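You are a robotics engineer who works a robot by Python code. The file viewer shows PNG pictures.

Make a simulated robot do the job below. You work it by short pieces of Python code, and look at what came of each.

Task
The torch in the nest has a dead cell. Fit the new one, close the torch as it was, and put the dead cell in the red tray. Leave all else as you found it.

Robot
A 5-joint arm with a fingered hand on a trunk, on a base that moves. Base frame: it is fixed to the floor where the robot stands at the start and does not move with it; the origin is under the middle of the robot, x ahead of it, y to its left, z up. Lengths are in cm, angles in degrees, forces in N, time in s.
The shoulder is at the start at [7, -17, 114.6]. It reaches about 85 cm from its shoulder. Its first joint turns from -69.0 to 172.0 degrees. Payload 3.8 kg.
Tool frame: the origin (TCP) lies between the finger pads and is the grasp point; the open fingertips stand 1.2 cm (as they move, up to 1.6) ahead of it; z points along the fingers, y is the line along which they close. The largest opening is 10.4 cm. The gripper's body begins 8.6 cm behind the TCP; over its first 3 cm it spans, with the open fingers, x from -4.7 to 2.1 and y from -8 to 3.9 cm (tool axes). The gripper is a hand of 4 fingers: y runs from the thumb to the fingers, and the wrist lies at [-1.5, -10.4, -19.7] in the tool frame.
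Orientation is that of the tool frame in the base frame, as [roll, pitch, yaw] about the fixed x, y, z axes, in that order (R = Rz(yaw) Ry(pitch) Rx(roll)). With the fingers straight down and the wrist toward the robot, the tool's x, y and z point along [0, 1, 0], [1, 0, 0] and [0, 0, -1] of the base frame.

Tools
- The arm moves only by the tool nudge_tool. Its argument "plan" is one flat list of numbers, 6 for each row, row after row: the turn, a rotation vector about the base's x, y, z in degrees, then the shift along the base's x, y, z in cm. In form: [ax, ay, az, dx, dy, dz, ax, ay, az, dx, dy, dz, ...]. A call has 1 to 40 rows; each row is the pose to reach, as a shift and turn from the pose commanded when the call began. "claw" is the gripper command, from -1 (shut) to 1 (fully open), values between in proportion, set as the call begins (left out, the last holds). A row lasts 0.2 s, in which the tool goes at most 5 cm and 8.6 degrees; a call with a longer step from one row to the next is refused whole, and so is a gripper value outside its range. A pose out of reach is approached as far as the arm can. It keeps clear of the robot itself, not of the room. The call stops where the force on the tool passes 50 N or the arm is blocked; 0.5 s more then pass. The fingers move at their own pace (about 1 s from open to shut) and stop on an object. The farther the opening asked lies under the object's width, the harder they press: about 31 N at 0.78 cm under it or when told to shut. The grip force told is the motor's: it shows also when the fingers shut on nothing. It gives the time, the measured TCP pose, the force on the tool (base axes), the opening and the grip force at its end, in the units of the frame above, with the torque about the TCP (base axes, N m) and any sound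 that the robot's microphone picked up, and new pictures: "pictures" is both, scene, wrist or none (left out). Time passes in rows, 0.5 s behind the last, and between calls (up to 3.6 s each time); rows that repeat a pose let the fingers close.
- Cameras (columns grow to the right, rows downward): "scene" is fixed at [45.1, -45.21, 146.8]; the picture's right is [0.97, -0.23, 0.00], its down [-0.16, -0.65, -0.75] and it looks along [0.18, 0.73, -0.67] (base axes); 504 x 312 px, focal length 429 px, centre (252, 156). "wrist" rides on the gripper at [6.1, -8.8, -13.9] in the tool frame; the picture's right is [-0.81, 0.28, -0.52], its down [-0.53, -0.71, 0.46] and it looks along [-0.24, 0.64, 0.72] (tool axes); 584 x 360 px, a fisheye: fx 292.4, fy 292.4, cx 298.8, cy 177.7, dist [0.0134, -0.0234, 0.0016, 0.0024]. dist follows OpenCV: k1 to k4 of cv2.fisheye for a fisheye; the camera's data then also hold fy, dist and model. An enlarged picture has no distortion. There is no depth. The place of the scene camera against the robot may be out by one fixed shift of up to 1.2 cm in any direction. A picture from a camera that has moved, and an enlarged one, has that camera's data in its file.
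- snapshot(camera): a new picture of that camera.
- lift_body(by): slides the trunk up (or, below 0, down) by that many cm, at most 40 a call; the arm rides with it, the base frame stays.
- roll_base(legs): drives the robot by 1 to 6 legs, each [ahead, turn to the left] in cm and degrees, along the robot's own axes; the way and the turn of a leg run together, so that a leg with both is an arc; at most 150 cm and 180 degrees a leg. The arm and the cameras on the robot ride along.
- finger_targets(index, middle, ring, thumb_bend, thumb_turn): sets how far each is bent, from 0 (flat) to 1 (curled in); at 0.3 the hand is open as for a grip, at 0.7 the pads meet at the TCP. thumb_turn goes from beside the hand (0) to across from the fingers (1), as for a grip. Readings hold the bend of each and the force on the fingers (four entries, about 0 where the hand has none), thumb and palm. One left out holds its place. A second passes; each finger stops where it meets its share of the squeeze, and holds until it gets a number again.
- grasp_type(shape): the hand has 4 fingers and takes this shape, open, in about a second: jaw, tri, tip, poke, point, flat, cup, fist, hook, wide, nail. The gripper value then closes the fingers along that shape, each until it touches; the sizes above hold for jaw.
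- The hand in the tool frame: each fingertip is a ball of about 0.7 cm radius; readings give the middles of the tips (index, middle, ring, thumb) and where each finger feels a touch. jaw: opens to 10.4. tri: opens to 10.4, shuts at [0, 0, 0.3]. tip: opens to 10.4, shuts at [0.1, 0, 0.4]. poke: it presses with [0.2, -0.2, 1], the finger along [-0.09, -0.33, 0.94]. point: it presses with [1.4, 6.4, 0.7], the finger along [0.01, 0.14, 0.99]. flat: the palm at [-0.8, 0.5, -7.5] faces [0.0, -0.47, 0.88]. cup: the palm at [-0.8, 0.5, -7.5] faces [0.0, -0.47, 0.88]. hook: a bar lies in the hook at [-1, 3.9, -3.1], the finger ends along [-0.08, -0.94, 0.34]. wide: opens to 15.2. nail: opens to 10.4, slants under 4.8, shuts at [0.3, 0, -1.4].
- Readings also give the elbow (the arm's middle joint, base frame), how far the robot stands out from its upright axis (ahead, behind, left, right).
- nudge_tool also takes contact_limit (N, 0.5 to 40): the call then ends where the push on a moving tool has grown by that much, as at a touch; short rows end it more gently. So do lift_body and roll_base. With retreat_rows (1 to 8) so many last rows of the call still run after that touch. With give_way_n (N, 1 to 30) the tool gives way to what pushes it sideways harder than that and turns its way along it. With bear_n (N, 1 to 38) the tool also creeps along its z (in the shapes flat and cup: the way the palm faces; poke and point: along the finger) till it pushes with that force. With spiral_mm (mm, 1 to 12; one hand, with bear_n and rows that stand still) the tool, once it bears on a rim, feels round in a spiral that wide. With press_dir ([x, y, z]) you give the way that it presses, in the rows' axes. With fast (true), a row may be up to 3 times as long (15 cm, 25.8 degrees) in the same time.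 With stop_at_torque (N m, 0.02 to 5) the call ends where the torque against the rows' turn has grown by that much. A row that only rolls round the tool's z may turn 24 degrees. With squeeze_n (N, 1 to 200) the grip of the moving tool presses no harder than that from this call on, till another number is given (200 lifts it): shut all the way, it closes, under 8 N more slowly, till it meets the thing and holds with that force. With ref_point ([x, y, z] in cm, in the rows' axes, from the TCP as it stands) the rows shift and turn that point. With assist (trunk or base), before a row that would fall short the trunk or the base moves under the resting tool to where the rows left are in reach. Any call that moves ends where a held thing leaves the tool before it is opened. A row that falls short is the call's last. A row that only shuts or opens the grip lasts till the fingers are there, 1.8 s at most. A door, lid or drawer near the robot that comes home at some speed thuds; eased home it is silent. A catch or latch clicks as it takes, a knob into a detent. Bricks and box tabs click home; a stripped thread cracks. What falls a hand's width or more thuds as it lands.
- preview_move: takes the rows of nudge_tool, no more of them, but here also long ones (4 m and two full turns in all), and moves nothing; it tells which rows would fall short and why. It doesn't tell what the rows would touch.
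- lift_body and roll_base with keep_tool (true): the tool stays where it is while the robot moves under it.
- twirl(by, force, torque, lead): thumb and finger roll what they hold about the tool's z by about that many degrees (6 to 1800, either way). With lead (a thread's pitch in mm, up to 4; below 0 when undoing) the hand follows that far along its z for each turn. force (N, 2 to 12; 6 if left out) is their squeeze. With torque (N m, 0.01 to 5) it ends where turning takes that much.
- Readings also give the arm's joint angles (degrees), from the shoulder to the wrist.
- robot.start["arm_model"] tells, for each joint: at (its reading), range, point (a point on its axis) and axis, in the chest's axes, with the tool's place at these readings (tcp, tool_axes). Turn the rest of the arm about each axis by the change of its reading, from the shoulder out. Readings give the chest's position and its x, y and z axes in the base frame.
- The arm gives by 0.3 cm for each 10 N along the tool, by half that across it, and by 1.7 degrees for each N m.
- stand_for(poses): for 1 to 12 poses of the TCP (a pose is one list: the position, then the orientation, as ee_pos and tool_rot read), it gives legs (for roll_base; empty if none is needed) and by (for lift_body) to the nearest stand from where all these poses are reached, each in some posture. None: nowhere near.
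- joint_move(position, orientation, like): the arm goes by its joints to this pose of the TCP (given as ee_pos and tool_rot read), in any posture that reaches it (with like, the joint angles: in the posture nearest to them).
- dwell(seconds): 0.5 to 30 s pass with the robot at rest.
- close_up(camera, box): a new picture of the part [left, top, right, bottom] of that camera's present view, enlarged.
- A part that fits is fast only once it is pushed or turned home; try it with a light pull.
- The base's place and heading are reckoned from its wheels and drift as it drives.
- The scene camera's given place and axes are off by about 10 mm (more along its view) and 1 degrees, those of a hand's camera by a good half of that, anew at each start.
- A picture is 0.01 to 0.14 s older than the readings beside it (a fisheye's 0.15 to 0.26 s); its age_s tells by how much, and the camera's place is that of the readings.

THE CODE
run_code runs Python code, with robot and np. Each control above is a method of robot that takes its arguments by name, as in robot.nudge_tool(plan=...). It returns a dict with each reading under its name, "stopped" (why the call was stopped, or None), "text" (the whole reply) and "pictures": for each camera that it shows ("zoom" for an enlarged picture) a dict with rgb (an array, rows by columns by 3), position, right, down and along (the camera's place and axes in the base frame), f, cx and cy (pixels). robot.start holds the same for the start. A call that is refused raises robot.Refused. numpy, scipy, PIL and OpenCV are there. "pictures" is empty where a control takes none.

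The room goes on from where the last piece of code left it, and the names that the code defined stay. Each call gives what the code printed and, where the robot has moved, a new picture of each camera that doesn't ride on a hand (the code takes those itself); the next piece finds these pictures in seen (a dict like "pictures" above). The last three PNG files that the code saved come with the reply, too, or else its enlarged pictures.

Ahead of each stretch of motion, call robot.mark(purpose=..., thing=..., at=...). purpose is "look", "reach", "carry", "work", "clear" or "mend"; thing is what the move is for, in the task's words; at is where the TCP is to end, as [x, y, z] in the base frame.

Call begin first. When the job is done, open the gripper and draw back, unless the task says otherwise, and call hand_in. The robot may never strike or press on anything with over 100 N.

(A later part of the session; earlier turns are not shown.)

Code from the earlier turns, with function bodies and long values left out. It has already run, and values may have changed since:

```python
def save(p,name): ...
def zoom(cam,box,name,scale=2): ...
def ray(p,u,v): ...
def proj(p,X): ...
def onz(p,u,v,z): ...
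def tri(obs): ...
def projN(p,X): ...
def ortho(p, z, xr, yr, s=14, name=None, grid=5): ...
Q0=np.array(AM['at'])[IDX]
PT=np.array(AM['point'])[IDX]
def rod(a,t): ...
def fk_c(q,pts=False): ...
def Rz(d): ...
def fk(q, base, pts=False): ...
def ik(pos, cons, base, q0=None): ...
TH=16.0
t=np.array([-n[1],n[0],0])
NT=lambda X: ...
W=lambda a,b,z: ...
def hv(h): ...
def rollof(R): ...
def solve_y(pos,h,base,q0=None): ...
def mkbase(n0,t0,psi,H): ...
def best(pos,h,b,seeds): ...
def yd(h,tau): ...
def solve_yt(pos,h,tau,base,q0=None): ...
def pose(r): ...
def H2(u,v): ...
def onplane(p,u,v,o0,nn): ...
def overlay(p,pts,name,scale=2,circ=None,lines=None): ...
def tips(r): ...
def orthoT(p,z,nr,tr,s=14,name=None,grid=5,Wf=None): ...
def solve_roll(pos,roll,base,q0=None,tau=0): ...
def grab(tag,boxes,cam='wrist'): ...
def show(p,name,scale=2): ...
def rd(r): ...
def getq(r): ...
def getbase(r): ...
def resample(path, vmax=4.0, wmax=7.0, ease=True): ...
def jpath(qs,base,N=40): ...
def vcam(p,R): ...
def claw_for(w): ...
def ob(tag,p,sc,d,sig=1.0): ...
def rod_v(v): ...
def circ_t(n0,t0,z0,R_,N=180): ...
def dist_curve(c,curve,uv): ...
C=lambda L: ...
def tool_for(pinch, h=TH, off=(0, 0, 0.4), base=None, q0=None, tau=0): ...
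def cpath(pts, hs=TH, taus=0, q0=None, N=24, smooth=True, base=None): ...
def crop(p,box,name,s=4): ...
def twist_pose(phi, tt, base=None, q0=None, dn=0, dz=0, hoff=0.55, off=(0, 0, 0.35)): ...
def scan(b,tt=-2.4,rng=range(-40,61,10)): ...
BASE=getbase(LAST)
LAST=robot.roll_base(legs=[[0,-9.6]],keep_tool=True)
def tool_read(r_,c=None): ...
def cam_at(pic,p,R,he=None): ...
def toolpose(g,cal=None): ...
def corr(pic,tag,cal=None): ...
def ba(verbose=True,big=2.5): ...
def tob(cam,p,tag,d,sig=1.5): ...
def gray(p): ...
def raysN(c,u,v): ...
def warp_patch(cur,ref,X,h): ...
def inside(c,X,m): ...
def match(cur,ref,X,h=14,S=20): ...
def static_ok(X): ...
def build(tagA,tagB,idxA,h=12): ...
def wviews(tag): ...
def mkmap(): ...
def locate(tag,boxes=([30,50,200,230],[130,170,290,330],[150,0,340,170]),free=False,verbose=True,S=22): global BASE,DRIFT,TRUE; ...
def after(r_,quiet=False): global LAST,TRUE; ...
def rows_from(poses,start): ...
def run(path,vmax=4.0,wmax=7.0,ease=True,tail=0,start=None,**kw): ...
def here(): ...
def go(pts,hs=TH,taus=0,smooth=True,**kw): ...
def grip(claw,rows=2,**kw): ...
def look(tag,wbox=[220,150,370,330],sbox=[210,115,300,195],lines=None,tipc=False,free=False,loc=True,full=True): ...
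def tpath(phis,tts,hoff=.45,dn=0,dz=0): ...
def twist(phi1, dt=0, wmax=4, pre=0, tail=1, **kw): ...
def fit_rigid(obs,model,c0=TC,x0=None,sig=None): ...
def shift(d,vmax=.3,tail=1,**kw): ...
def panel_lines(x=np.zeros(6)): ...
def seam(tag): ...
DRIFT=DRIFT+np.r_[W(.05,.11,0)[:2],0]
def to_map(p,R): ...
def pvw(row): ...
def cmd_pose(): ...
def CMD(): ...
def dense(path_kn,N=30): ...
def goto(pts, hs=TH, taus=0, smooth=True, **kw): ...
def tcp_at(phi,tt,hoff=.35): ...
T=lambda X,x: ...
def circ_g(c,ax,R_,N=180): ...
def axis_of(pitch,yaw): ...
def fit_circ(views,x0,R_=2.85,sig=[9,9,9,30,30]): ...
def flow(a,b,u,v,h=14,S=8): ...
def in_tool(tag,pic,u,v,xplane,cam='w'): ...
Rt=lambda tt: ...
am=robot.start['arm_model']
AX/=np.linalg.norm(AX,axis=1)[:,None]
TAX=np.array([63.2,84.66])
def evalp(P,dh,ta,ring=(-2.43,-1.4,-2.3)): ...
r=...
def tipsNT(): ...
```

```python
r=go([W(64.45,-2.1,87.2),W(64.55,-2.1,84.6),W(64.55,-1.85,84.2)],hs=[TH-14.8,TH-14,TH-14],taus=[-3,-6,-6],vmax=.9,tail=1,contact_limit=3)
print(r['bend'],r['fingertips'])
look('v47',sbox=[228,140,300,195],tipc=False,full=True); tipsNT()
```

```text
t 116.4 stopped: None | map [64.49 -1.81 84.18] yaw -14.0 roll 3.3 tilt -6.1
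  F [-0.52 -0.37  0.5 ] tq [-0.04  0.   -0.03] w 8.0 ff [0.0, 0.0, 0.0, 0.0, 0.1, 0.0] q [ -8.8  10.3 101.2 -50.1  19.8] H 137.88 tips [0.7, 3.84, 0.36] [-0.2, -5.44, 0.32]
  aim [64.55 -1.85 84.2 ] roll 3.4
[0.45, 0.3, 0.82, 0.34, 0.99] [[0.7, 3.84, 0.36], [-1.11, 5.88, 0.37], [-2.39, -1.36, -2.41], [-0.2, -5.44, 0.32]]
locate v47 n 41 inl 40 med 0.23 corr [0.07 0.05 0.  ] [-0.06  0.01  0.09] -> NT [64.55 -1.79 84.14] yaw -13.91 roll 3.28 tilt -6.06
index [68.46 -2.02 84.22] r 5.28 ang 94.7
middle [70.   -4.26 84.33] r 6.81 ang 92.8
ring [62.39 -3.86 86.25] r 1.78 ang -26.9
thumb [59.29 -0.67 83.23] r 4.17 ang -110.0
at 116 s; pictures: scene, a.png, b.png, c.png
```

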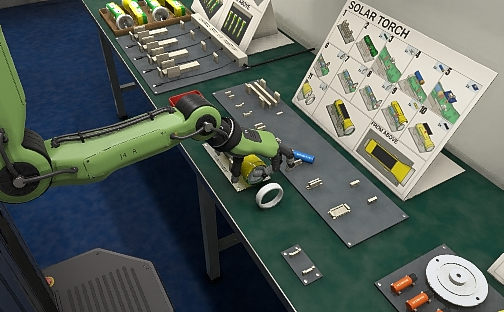

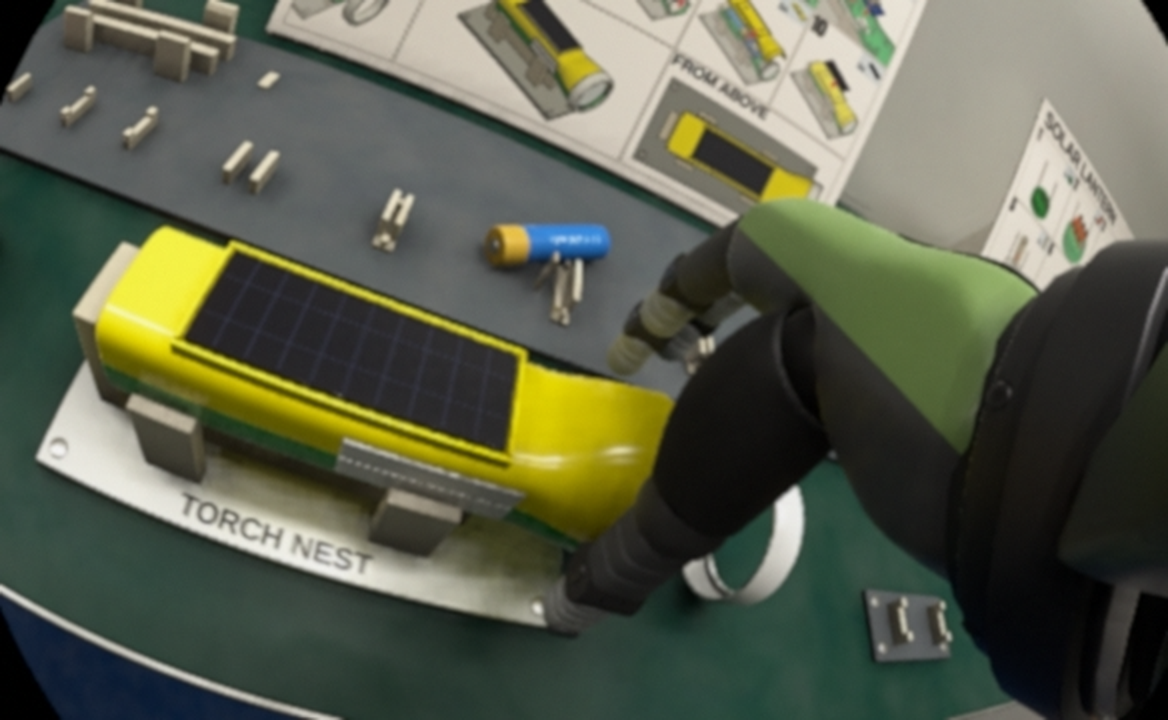

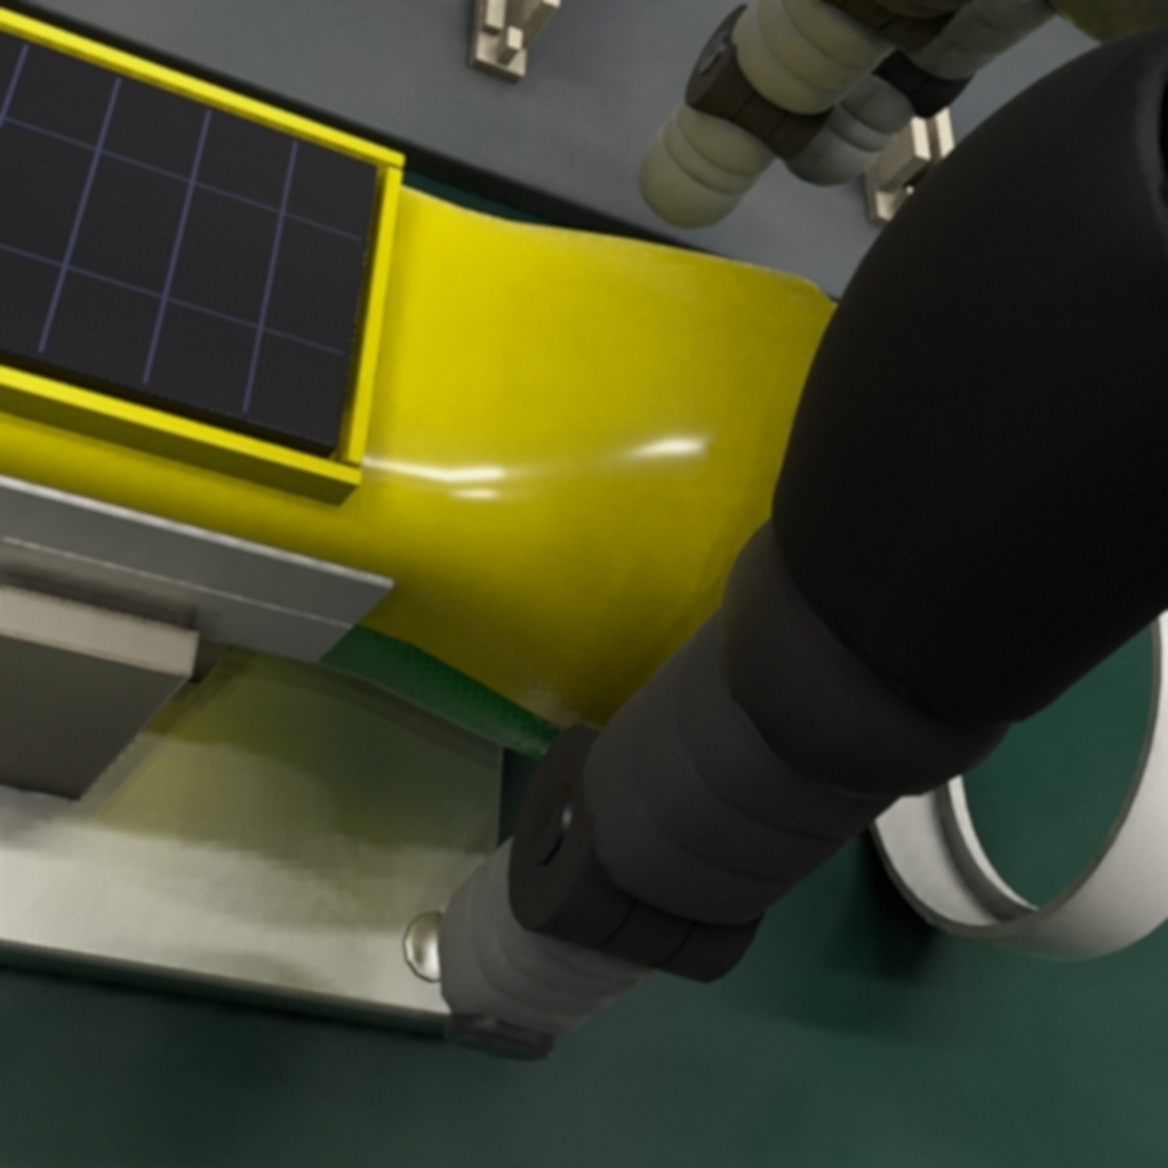

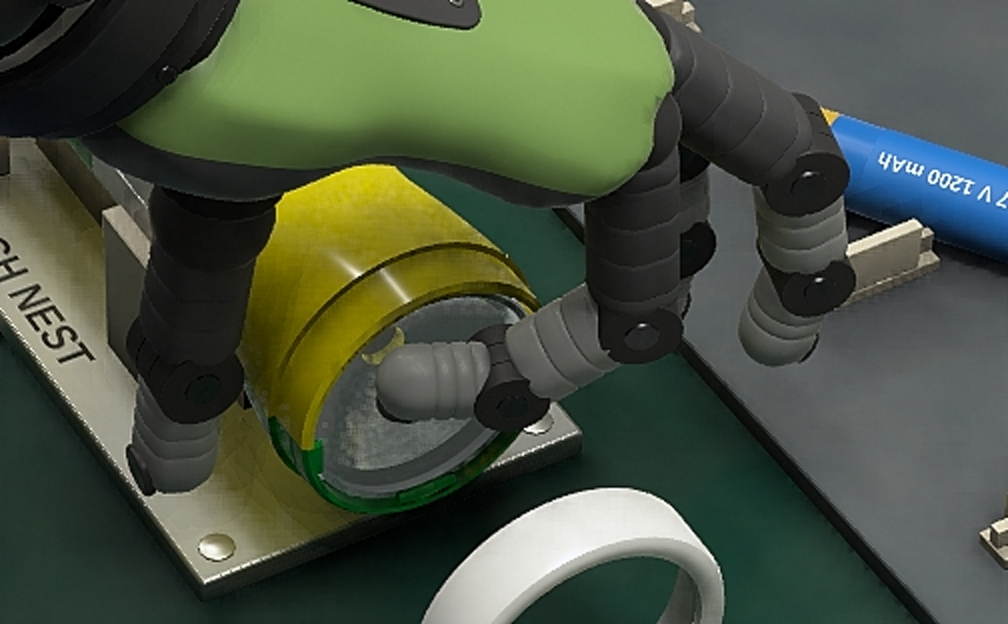

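```python
robot.mark(purpose='work',thing='torch top shell (pry it loose)',at=[float(x) for x in W(64.55,-.9,84.2)])
c=CMD(); print(NT(c[0]),rollof(c[1]))
r=goto([c[0]+W(0,.95,.05)],hs=TH-14,taus=-6,vmax=.18,tail=1,contact_limit=3.5)
look('v48',sbox=[228,140,300,195],tipc=False,full=False); tipsNT()
```

```text
[64.56 -1.93 84.1 ] 3.2615170129672957
t 118.5 stopped: stopped in row 8: the force on the tool changed by as much as was asked; the commanded pose now lies on the row's line, as far along as the tool got | map [64.55 -0.99 84.05] yaw -13.8 roll 4.3 tilt -6.3
  F [ 0.26 -3.82  1.1 ] tq [0.04 0.02 0.12] w 8.0 ff [0.0, 0.0, 4.3, 0.1, 0.0, 0.0] q [ -9.    9.2 101.3 -49.4  19.4] H 137.79 tips [0.7, 3.84, 0.36] [-0.2, -5.44, 0.32]
  > touch: [-, -, [-1.99, -2.08, -2.15], -]
  > stopped in row 8: the force on the tool changed by as much as was asked; the commanded pose now lies on the row's line, as far along as the tool got
  aim [64.56 -0.98 84.15] roll 4.3
locate v48 n 45 inl 45 med 0.23 corr [-0.03  0.11  0.05] [ 0.01  0.02 -0.1 ] -> NT [64.55 -0.94 84.08] yaw -13.85 roll 4.23 tilt -6.34
index [68.46 -1.16 84.2 ] r 5.28 ang 95.0
middle [70.02 -3.4  84.28] r 6.83 ang 93.2
ring [62.27 -3.14 86.21] r 1.81 ang -31.1
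thumb [59.3   0.17 83.15] r 4.19 ang -111.1
at 119 s; pictures: scene, b.png, c.png
```

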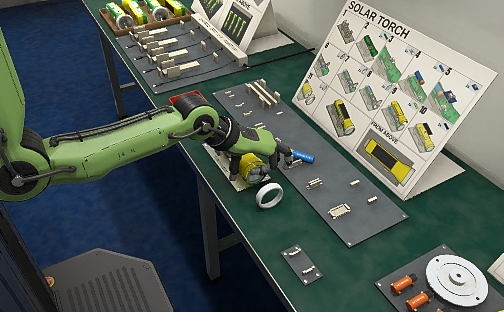

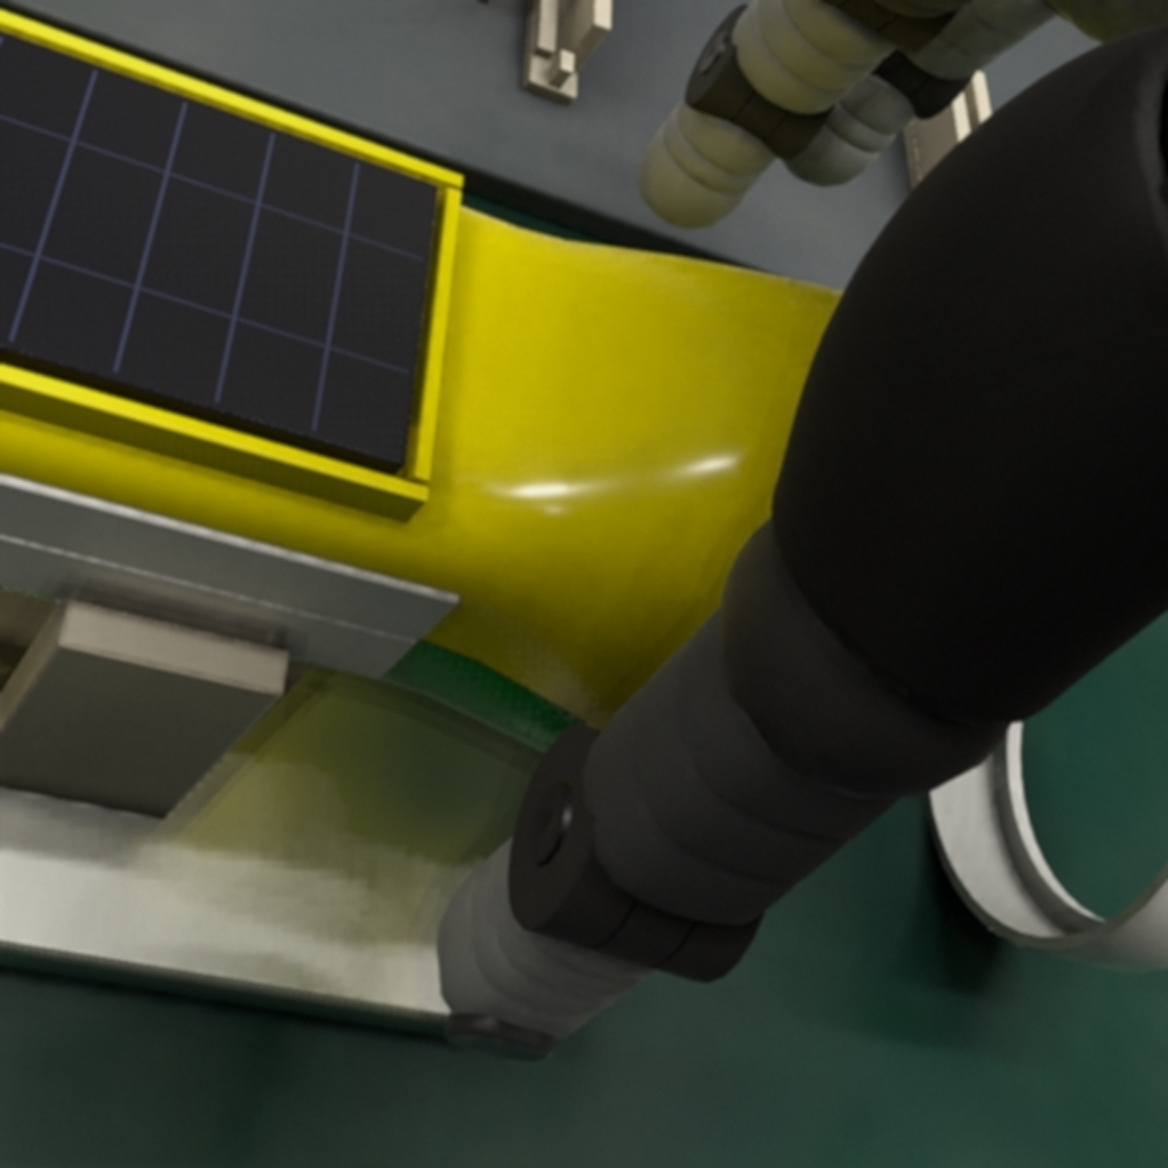

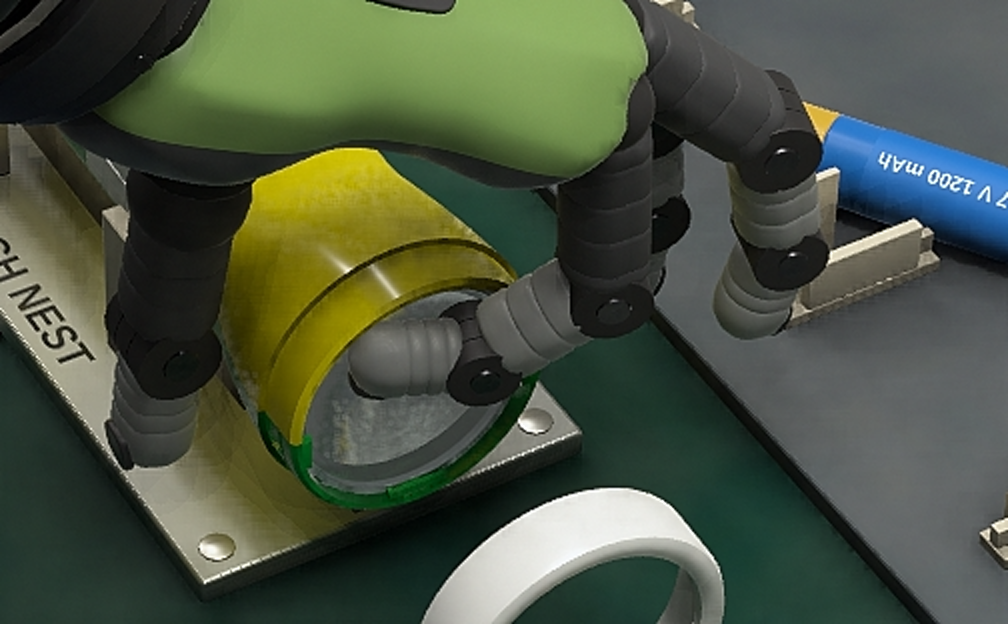

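```python
def touchNT():
    pp,RR=TRUE
    for l in LAST['text'].split('\n'):
        if l.startswith('touch'):
            for nm,f_ in zip(('index','middle','ring','thumb'),eval(l[6:].replace(' -,',' None,').replace('[-,','[None,').replace(' -]',' None]').replace(' -,',' None,'))):
                if f_ is None: continue
                X=NT(pp+RR@np.array(f_)); d=X[[0,2]]-TAX; print('touch',nm,X.round(2),'r %.2f ang %.1f'%(np.hypot(*d),np.degrees(np.arctan2(d[0],d[1]))))
touchNT(); print(LAST['fingertips'],LAST['bend'])
a=zoom('scene',[238,156,274,184],'a.png'); cs=corr(a,'s')
c=W(63.15,-2.92,84.66); L=[circ_g(c,t,2.65),circ_g(c,t,2.47)]
pp,RR=TRUE
overlay(cs,[pp+RR@np.array([-1.99,-2.08,-2.15])],'b.png',lines=L,circ=[(pp+RR@np.array(LAST['fingertips'][2]),.7)])
```

```text
touch ring [61.82 -2.48 85.84] r 1.82 ang -49.6
[[0.7, 3.84, 0.36], [-1.11, 5.88, 0.37], [-2.5, -1.45, -2.49], [-0.2, -5.44, 0.32]] [0.45, 0.3, 0.82, 0.34, 0.99]
at 119 s; pictures: a.png, b.png
```

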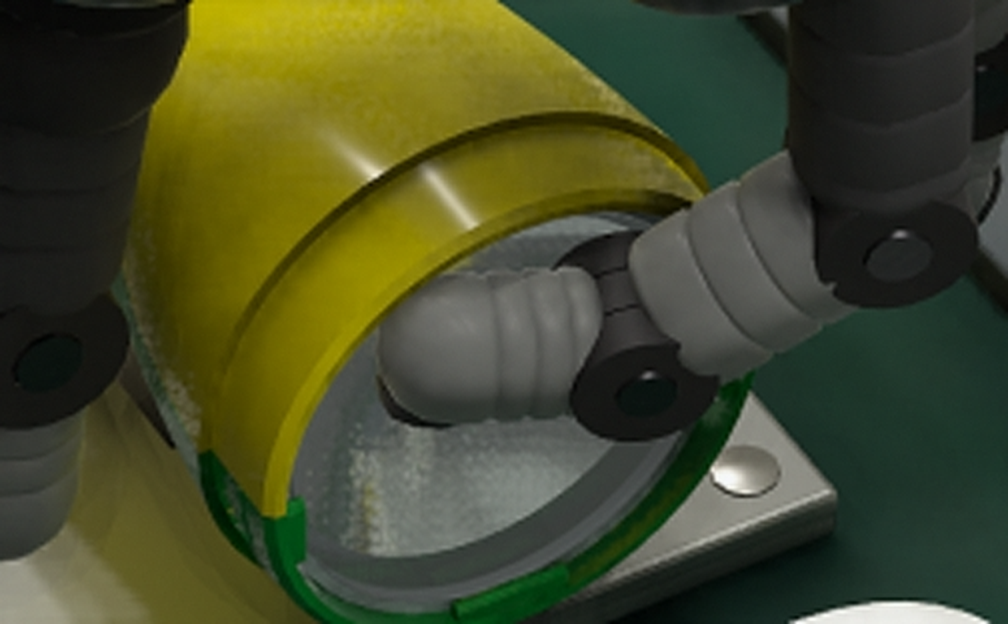

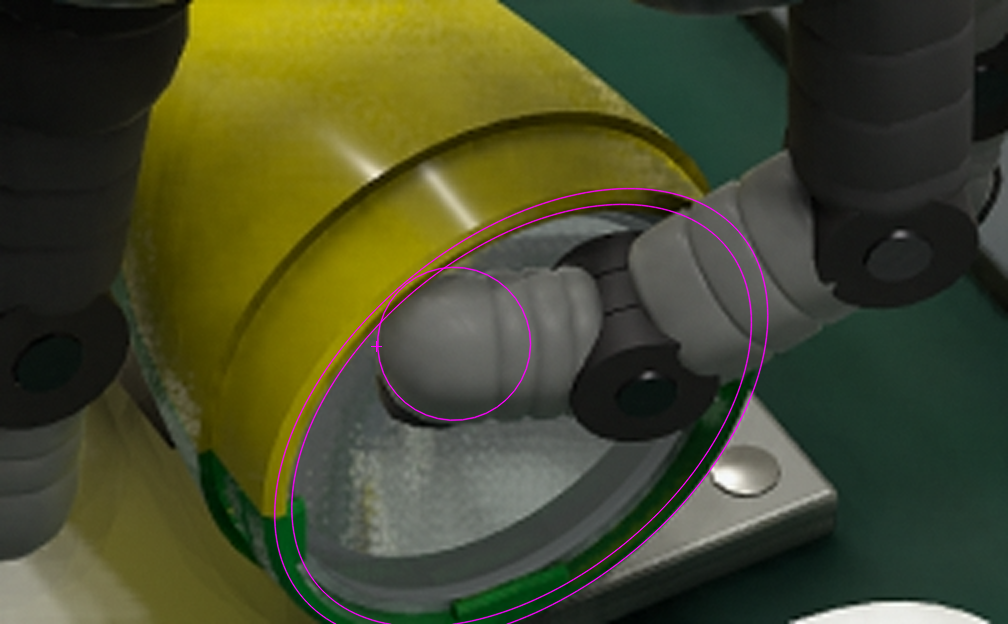

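```python
TAX=np.array([63.1,84.66])
r=after(robot.finger_targets(index=.69,thumb_bend=.48)); print(r['bend'],r['fingertips'],r['grip_force'])
look('v49',sbox=[228,140,300,195],tipc=False,full=False); tipsNT(); touchNT()
```

```text
t 119.9 stopped: None | map [64.24 -1.02 83.93] yaw -13.5 roll 4.0 tilt -6.3
  F [ -2.93 -16.01   1.6 ] tq [ 0.29 -0.05  0.52] w 4.02 ff [8.7, 0.0, 16.9, 0.0, 10.2, 0.0] q [ -9.2   9.  101.3 -49.3  18.8] H 137.87 tips [0.75, 1.72, 0.6] [0.26, -3.77, 0.32]
  > mean force: [0.93, -9.65, 1.13]
  > touch: [[0.56, 1.44, 0.29], -, [-2.07, -2.25, -2.06], [0.2, -3.36, -0.16]]
[0.6, 0.3, 0.83, 0.48, 0.99] [[0.75, 1.72, 0.6], [-1.11, 5.88, 0.37], [-2.53, -1.75, -2.49], [0.26, -3.77, 0.32]] 18.0
locate v49 n 46 inl 46 med 0.21 corr [0.12 0.06 0.  ] [-0.02  0.04 -0.03] -> NT [64.38 -0.88 83.93] yaw -13.50 roll 4.12 tilt -6.24
index [66.29 -0.52 83.57] r 3.37 ang 108.8
middle [69.86 -3.31 84.12] r 6.78 ang 94.6
ring [61.82 -3.04 86.03] r 1.87 ang -43.2
thumb [60.84  0.26 83.22] r 2.68 ang -122.5
touch index [65.94 -0.66 83.84] r 2.95 ang 106.2
touch ring [61.49 -2.46 85.58] r 1.85 ang -60.3
touch thumb [61.16  0.09 83.74] r 2.15 ang -115.5
at 120 s; pictures: scene, b.png, c.png
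```

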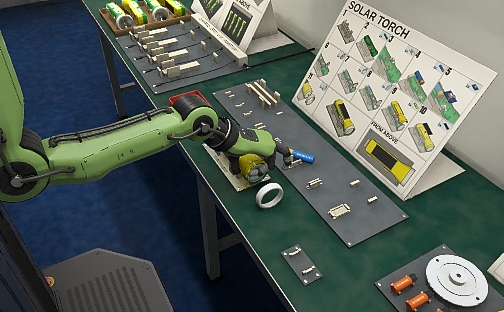

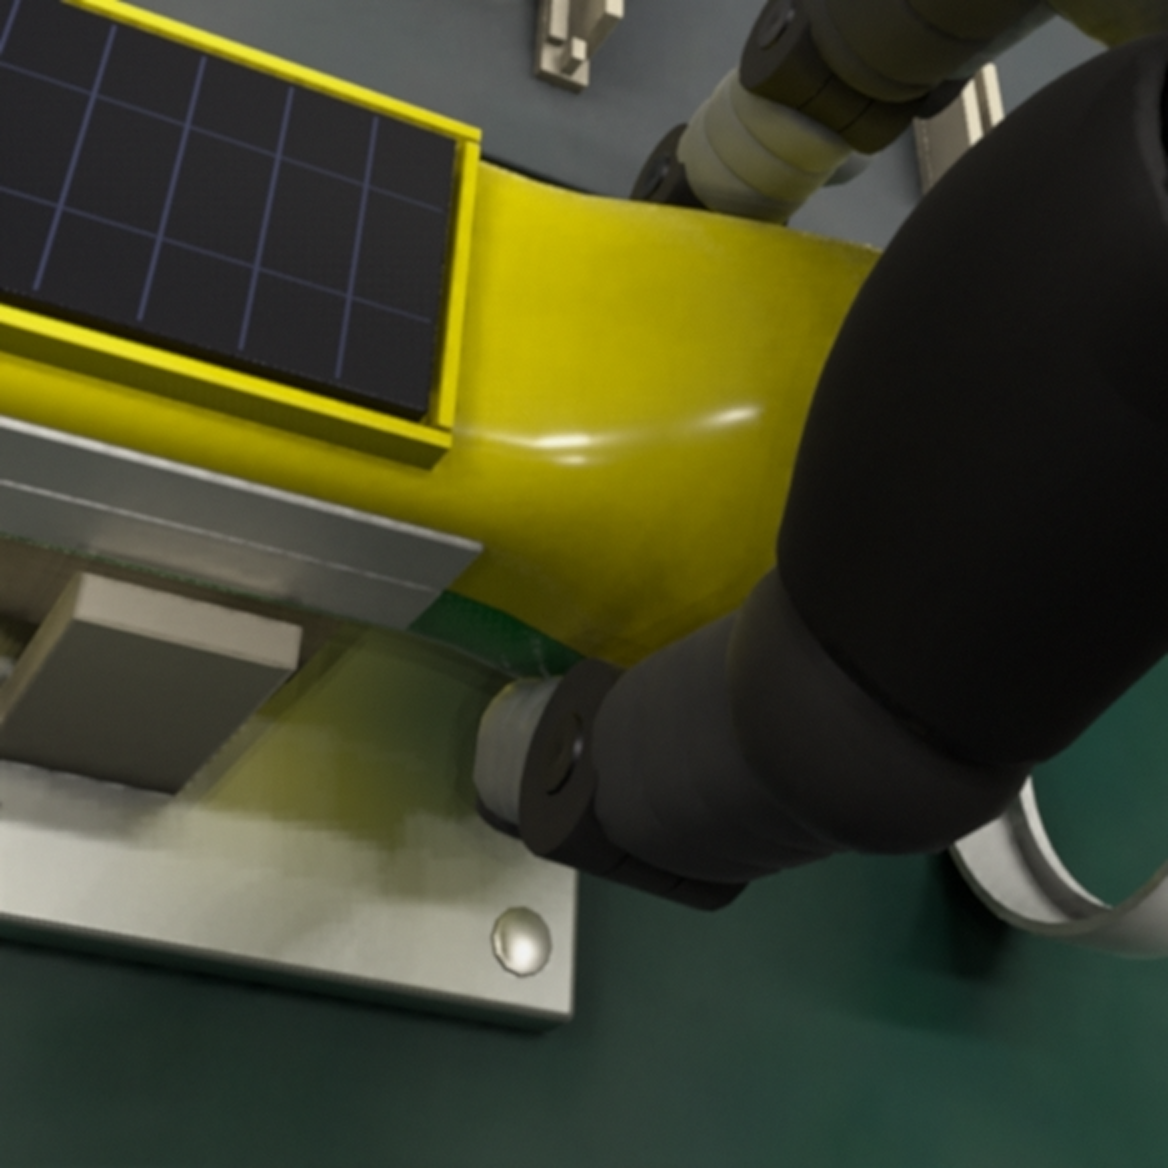

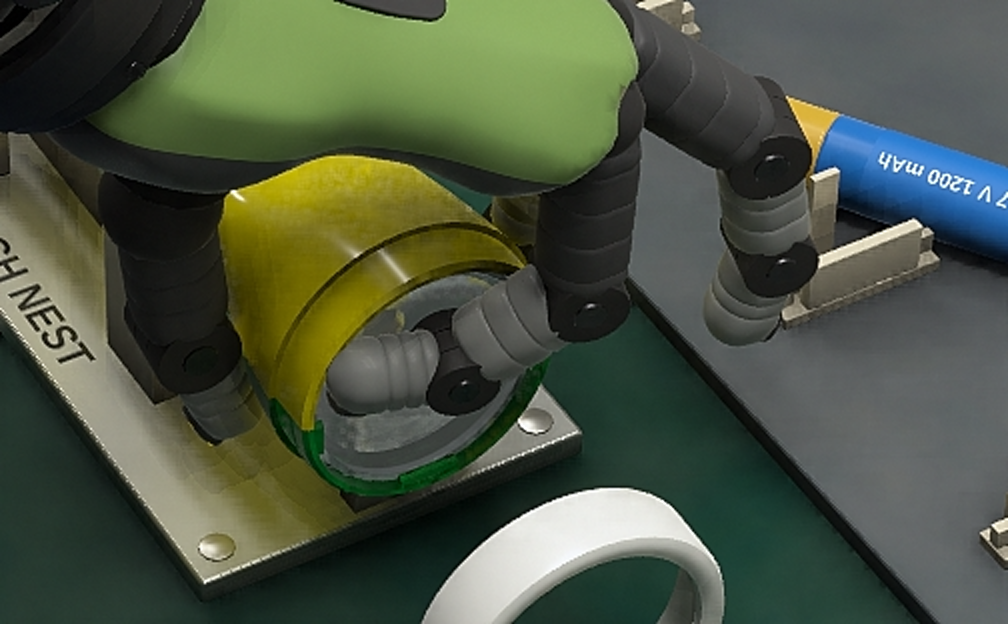

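```python
c=CMD(); print(NT(c[0]),rollof(c[1]))
r=after(robot.nudge_tool(plan=[0,0,0]+[float(x) for x in W(0,-.12,-.05)]+[0,0,0]+[float(x) for x in W(0,-.22,-.1)]+[0,0,0]+[float(x) for x in W(0,-.22,-.1)])); print(r['bend'],r['fingertips'],r['grip_force'])
look('v50',sbox=[228,140,300,195],tipc=False,full=False); tipsNT(); touchNT()
```

```text
[64.54 -1.   84.07] 3.3753241996730665
t 121.0 stopped: None | map [64.27 -0.97 83.78] yaw -13.3 roll 4.1 tilt -6.1
  F [ -4.76 -16.95   1.  ] tq [0.26 0.05 0.61] w 3.99 ff [8.7, 0.0, 17.9, 0.0, 16.1, 0.1] q [ -9.1   8.9 101.  -49.2  18.7] H 137.86 tips [0.79, 1.68, 0.54] [0.21, -3.79, 0.43]
  > touch: [[0.58, 1.41, 0.34], -, [-2.12, -2.31, -1.92], [0.27, -3.43, -0.19]]
[0.6, 0.3, 0.82, 0.37, 0.98] [[0.79, 1.68, 0.54], [-1.11, 5.88, 0.37], [-2.51, -1.71, -2.42], [0.21, -3.79, 0.43]] 21.7
locate v50 n 46 inl 46 med 0.20 corr [0.07 0.11 0.02] [-0.01  0.04  0.  ] -> NT [64.34 -0.82 83.77] yaw -13.30 roll 4.07 tilt -6.10
index [66.21 -0.41 83.47] r 3.33 ang 110.9
middle [69.83 -3.23 83.95] r 6.77 ang 96.0
ring [61.84 -2.98 85.81] r 1.71 ang -47.5
thumb [60.77  0.27 82.96] r 2.88 ang -126.2
touch index [65.88 -0.57 83.63] r 2.96 ang 110.4
touch ring [61.41 -2.44 85.28] r 1.80 ang -69.9
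touch thumb [61.06  0.22 83.62] r 2.29 ang -117.1
at 121 s; pictures: scene, b.png, c.png
```

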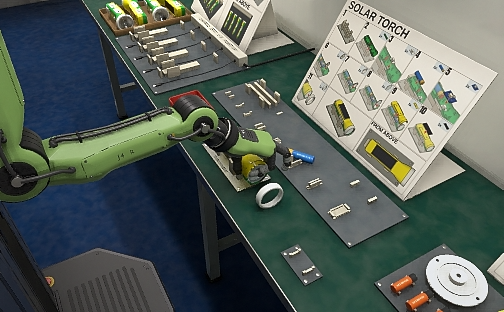

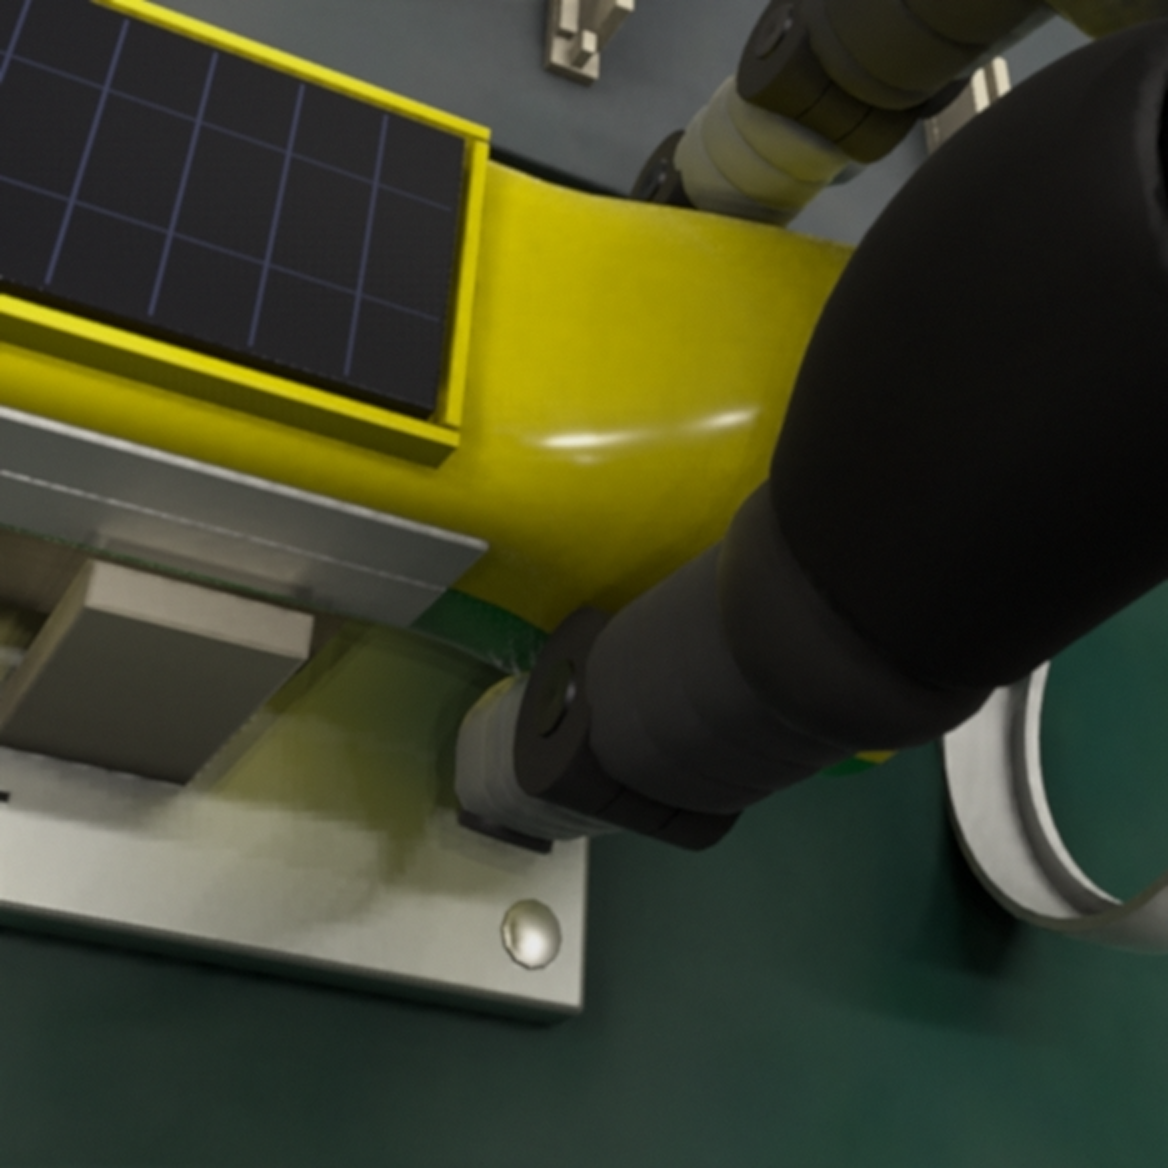

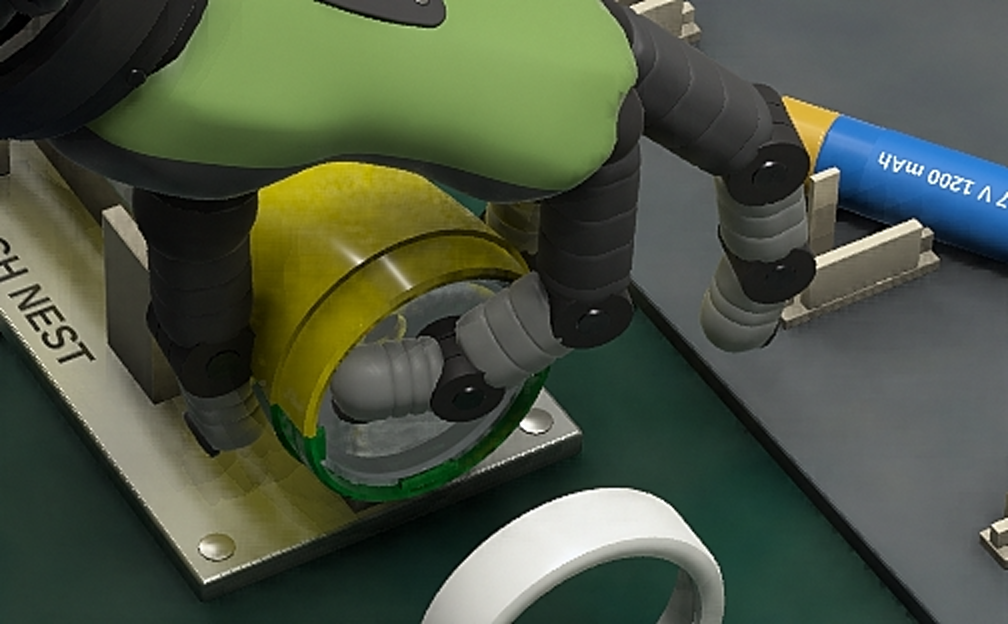

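```python
def rel(d,k=2,tail=1,**kw):
    D=Rz(-DRIFT[2])@d; pl=[]
    for i in range(1,k+1): pl+=[0,0,0]+[float(x) for x in D*i/k]
    pl+=pl[-6:]*tail
    return after(robot.nudge_tool(plan=pl,**kw))
r=rel(W(0.05,-.25,0),k=2,tail=2); print(r['bend'],r['fingertips'],r['grip_force'])
look('v51',sbox=[228,140,300,195],tipc=False,full=False); tipsNT(); touchNT()
```

```text
t 121.9 stopped: None | map [64.28 -1.03 83.72] yaw -13.7 roll 4.0 tilt -6.3
  F [-5.49  1.16  0.2 ] tq [0.08 0.01 0.2 ] w 3.94 ff [9.8, 0.0, 3.6, 0.0, 15.6, 0.1] q [ -9.3   9.4 101.  -49.   19.4] H 137.72 tips [0.8, 1.87, 0.72] [0.32, -3.57, 0.5]
  > mean force: [-4.68, -1.77, -0.29]
  > touch: [[0.69, 1.61, 0.21], -, [-1.86, -1.54, -1.87], [0.36, -3.23, -0.29]]
[0.58, 0.3, 0.81, 0.37, 0.98] [[0.8, 1.87, 0.72], [-1.11, 5.88, 0.37], [-2.48, -1.08, -2.32], [0.32, -3.57, 0.5]] 14.6
locate v51 n 46 inl 46 med 0.23 corr [-0.    0.09  0.1 ] [ 0.02  0.03 -0.01] -> NT [64.27 -0.94 83.81] yaw -13.69 roll 4.04 tilt -6.22
index [66.35 -0.57 83.36] r 3.50 ang 111.8
middle [69.74 -3.38 84.01] r 6.67 ang 95.6
ring [62.38 -3.19 85.82] r 1.37 ang -31.9
thumb [60.96  0.24 82.95] r 2.74 ang -128.5
touch index [66.01 -0.64 83.83] r 3.02 ang 106.0
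touch ring [62.13 -2.46 85.37] r 1.20 ang -53.8
touch thumb [61.2   0.16 83.78] r 2.10 ang -114.9
at 122 s; pictures: scene, b.png, c.png
```

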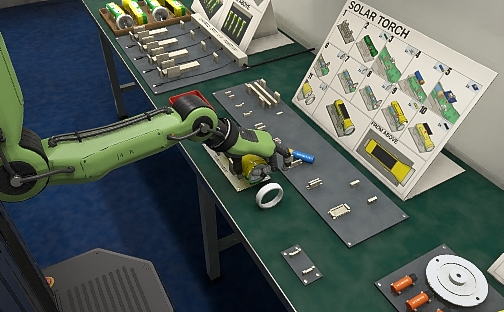

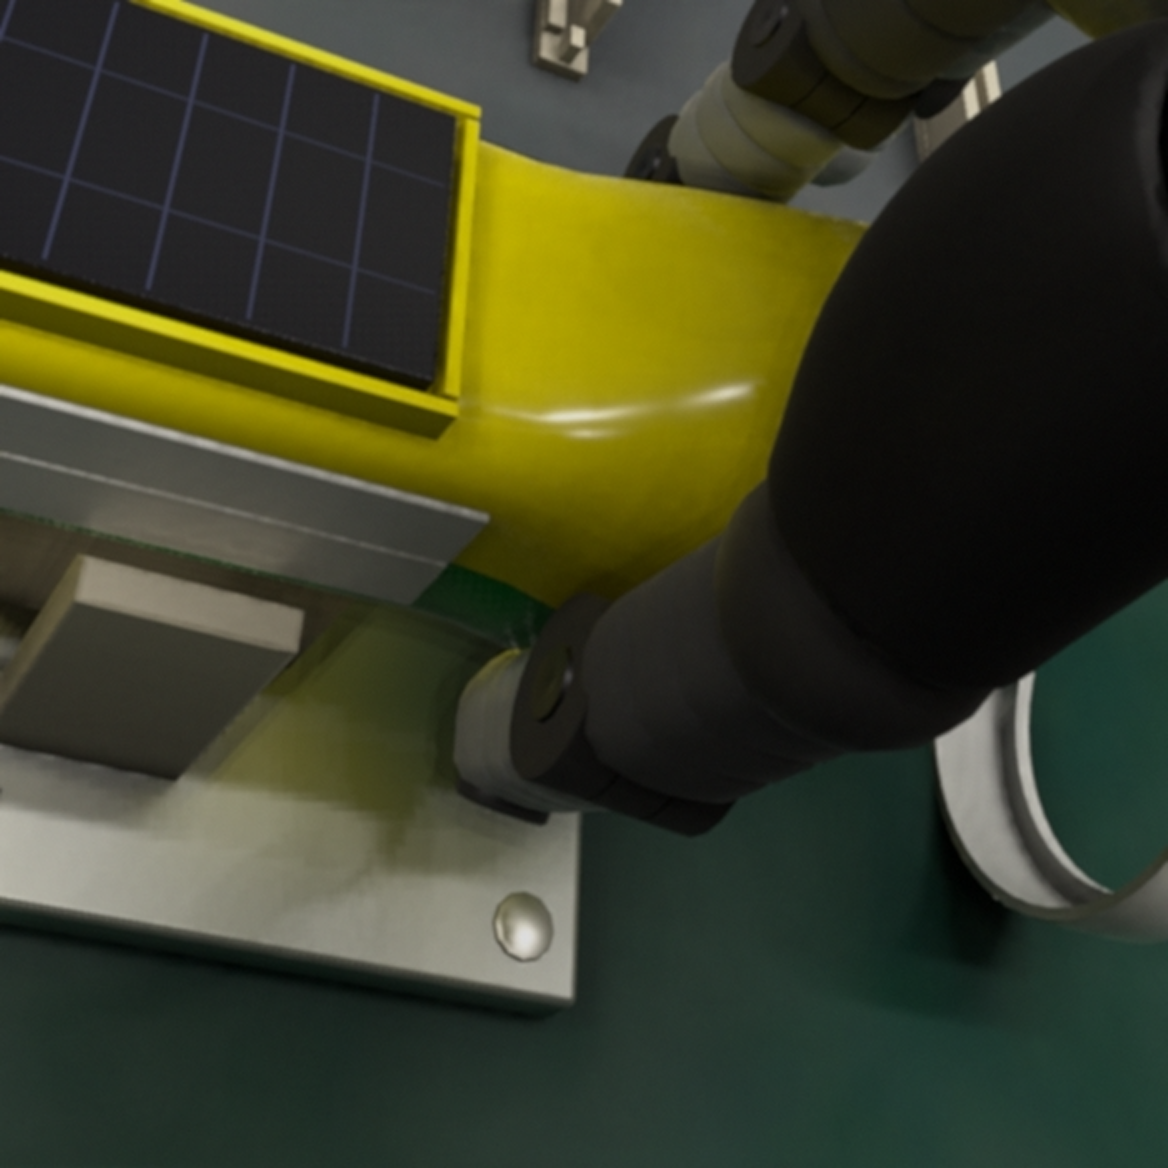

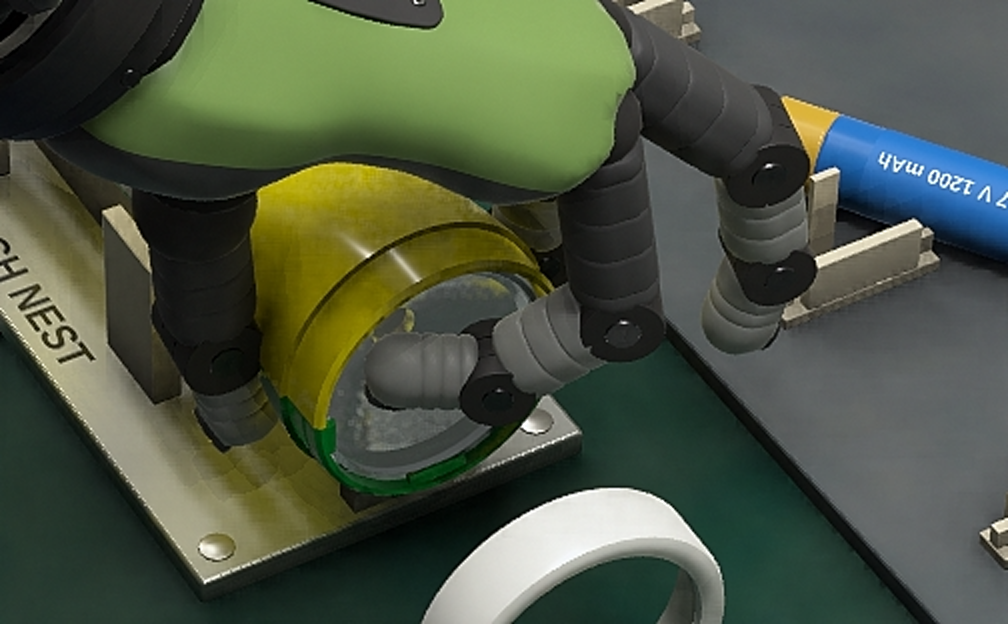

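```python
robot.mark(purpose='mend',thing='torch head (grip it higher)',at=[float(x) for x in W(64.7,-1.1,84.5)])
r=after(robot.finger_targets(index=.54,thumb_bend=.35,ring=.80)); print(r['bend'],r['fingertips'],r['grip_force'])
look('v52',sbox=[228,140,300,195],tipc=False,full=False); tipsNT(); touchNT(); c=CMD(); print(NT(c[0]),rollof(c[1]))
```

```text
t 123.6 stopped: None | map [64.56 -1.41 84.01] yaw -14.1 roll 4.1 tilt -6.5
  F [ 0.05 -0.54 -0.8 ] tq [-0.03 -0.    0.02] w 6.62 ff [0.1, 0.0, 0.0, 0.0, 0.0, 0.0] q [ -9.1   9.8 101.  -48.9  20. ] H 137.91 tips [0.57, 2.85, 0.4] [-0.07, -5.33, 0.35]
  > mean force: [-0.67, -0.47, -0.04]
[0.54, 0.3, 0.8, 0.34, 0.98] [[0.57, 2.85, 0.4], [-1.11, 5.88, 0.37], [-2.45, -1.17, -2.02], [-0.07, -5.33, 0.35]] 0.1
locate v52 n 45 inl 45 med 0.22 corr [0.02 0.04 0.02] [-0.01 -0.02  0.06] -> NT [64.6  -1.36 84.04] yaw -14.05 roll 4.07 tilt -6.59
index [67.53 -1.47 84.01] r 4.47 ang 98.4
middle [70.05 -3.83 84.27] r 6.96 ang 93.2
ring [62.64 -3.53 85.73] r 1.17 ang -23.4
thumb [59.49 -0.12 83.07] r 3.94 ang -113.7
[64.61 -1.46 83.99] 5.20622399619732
at 124 s; pictures: scene, b.png, c.png
```

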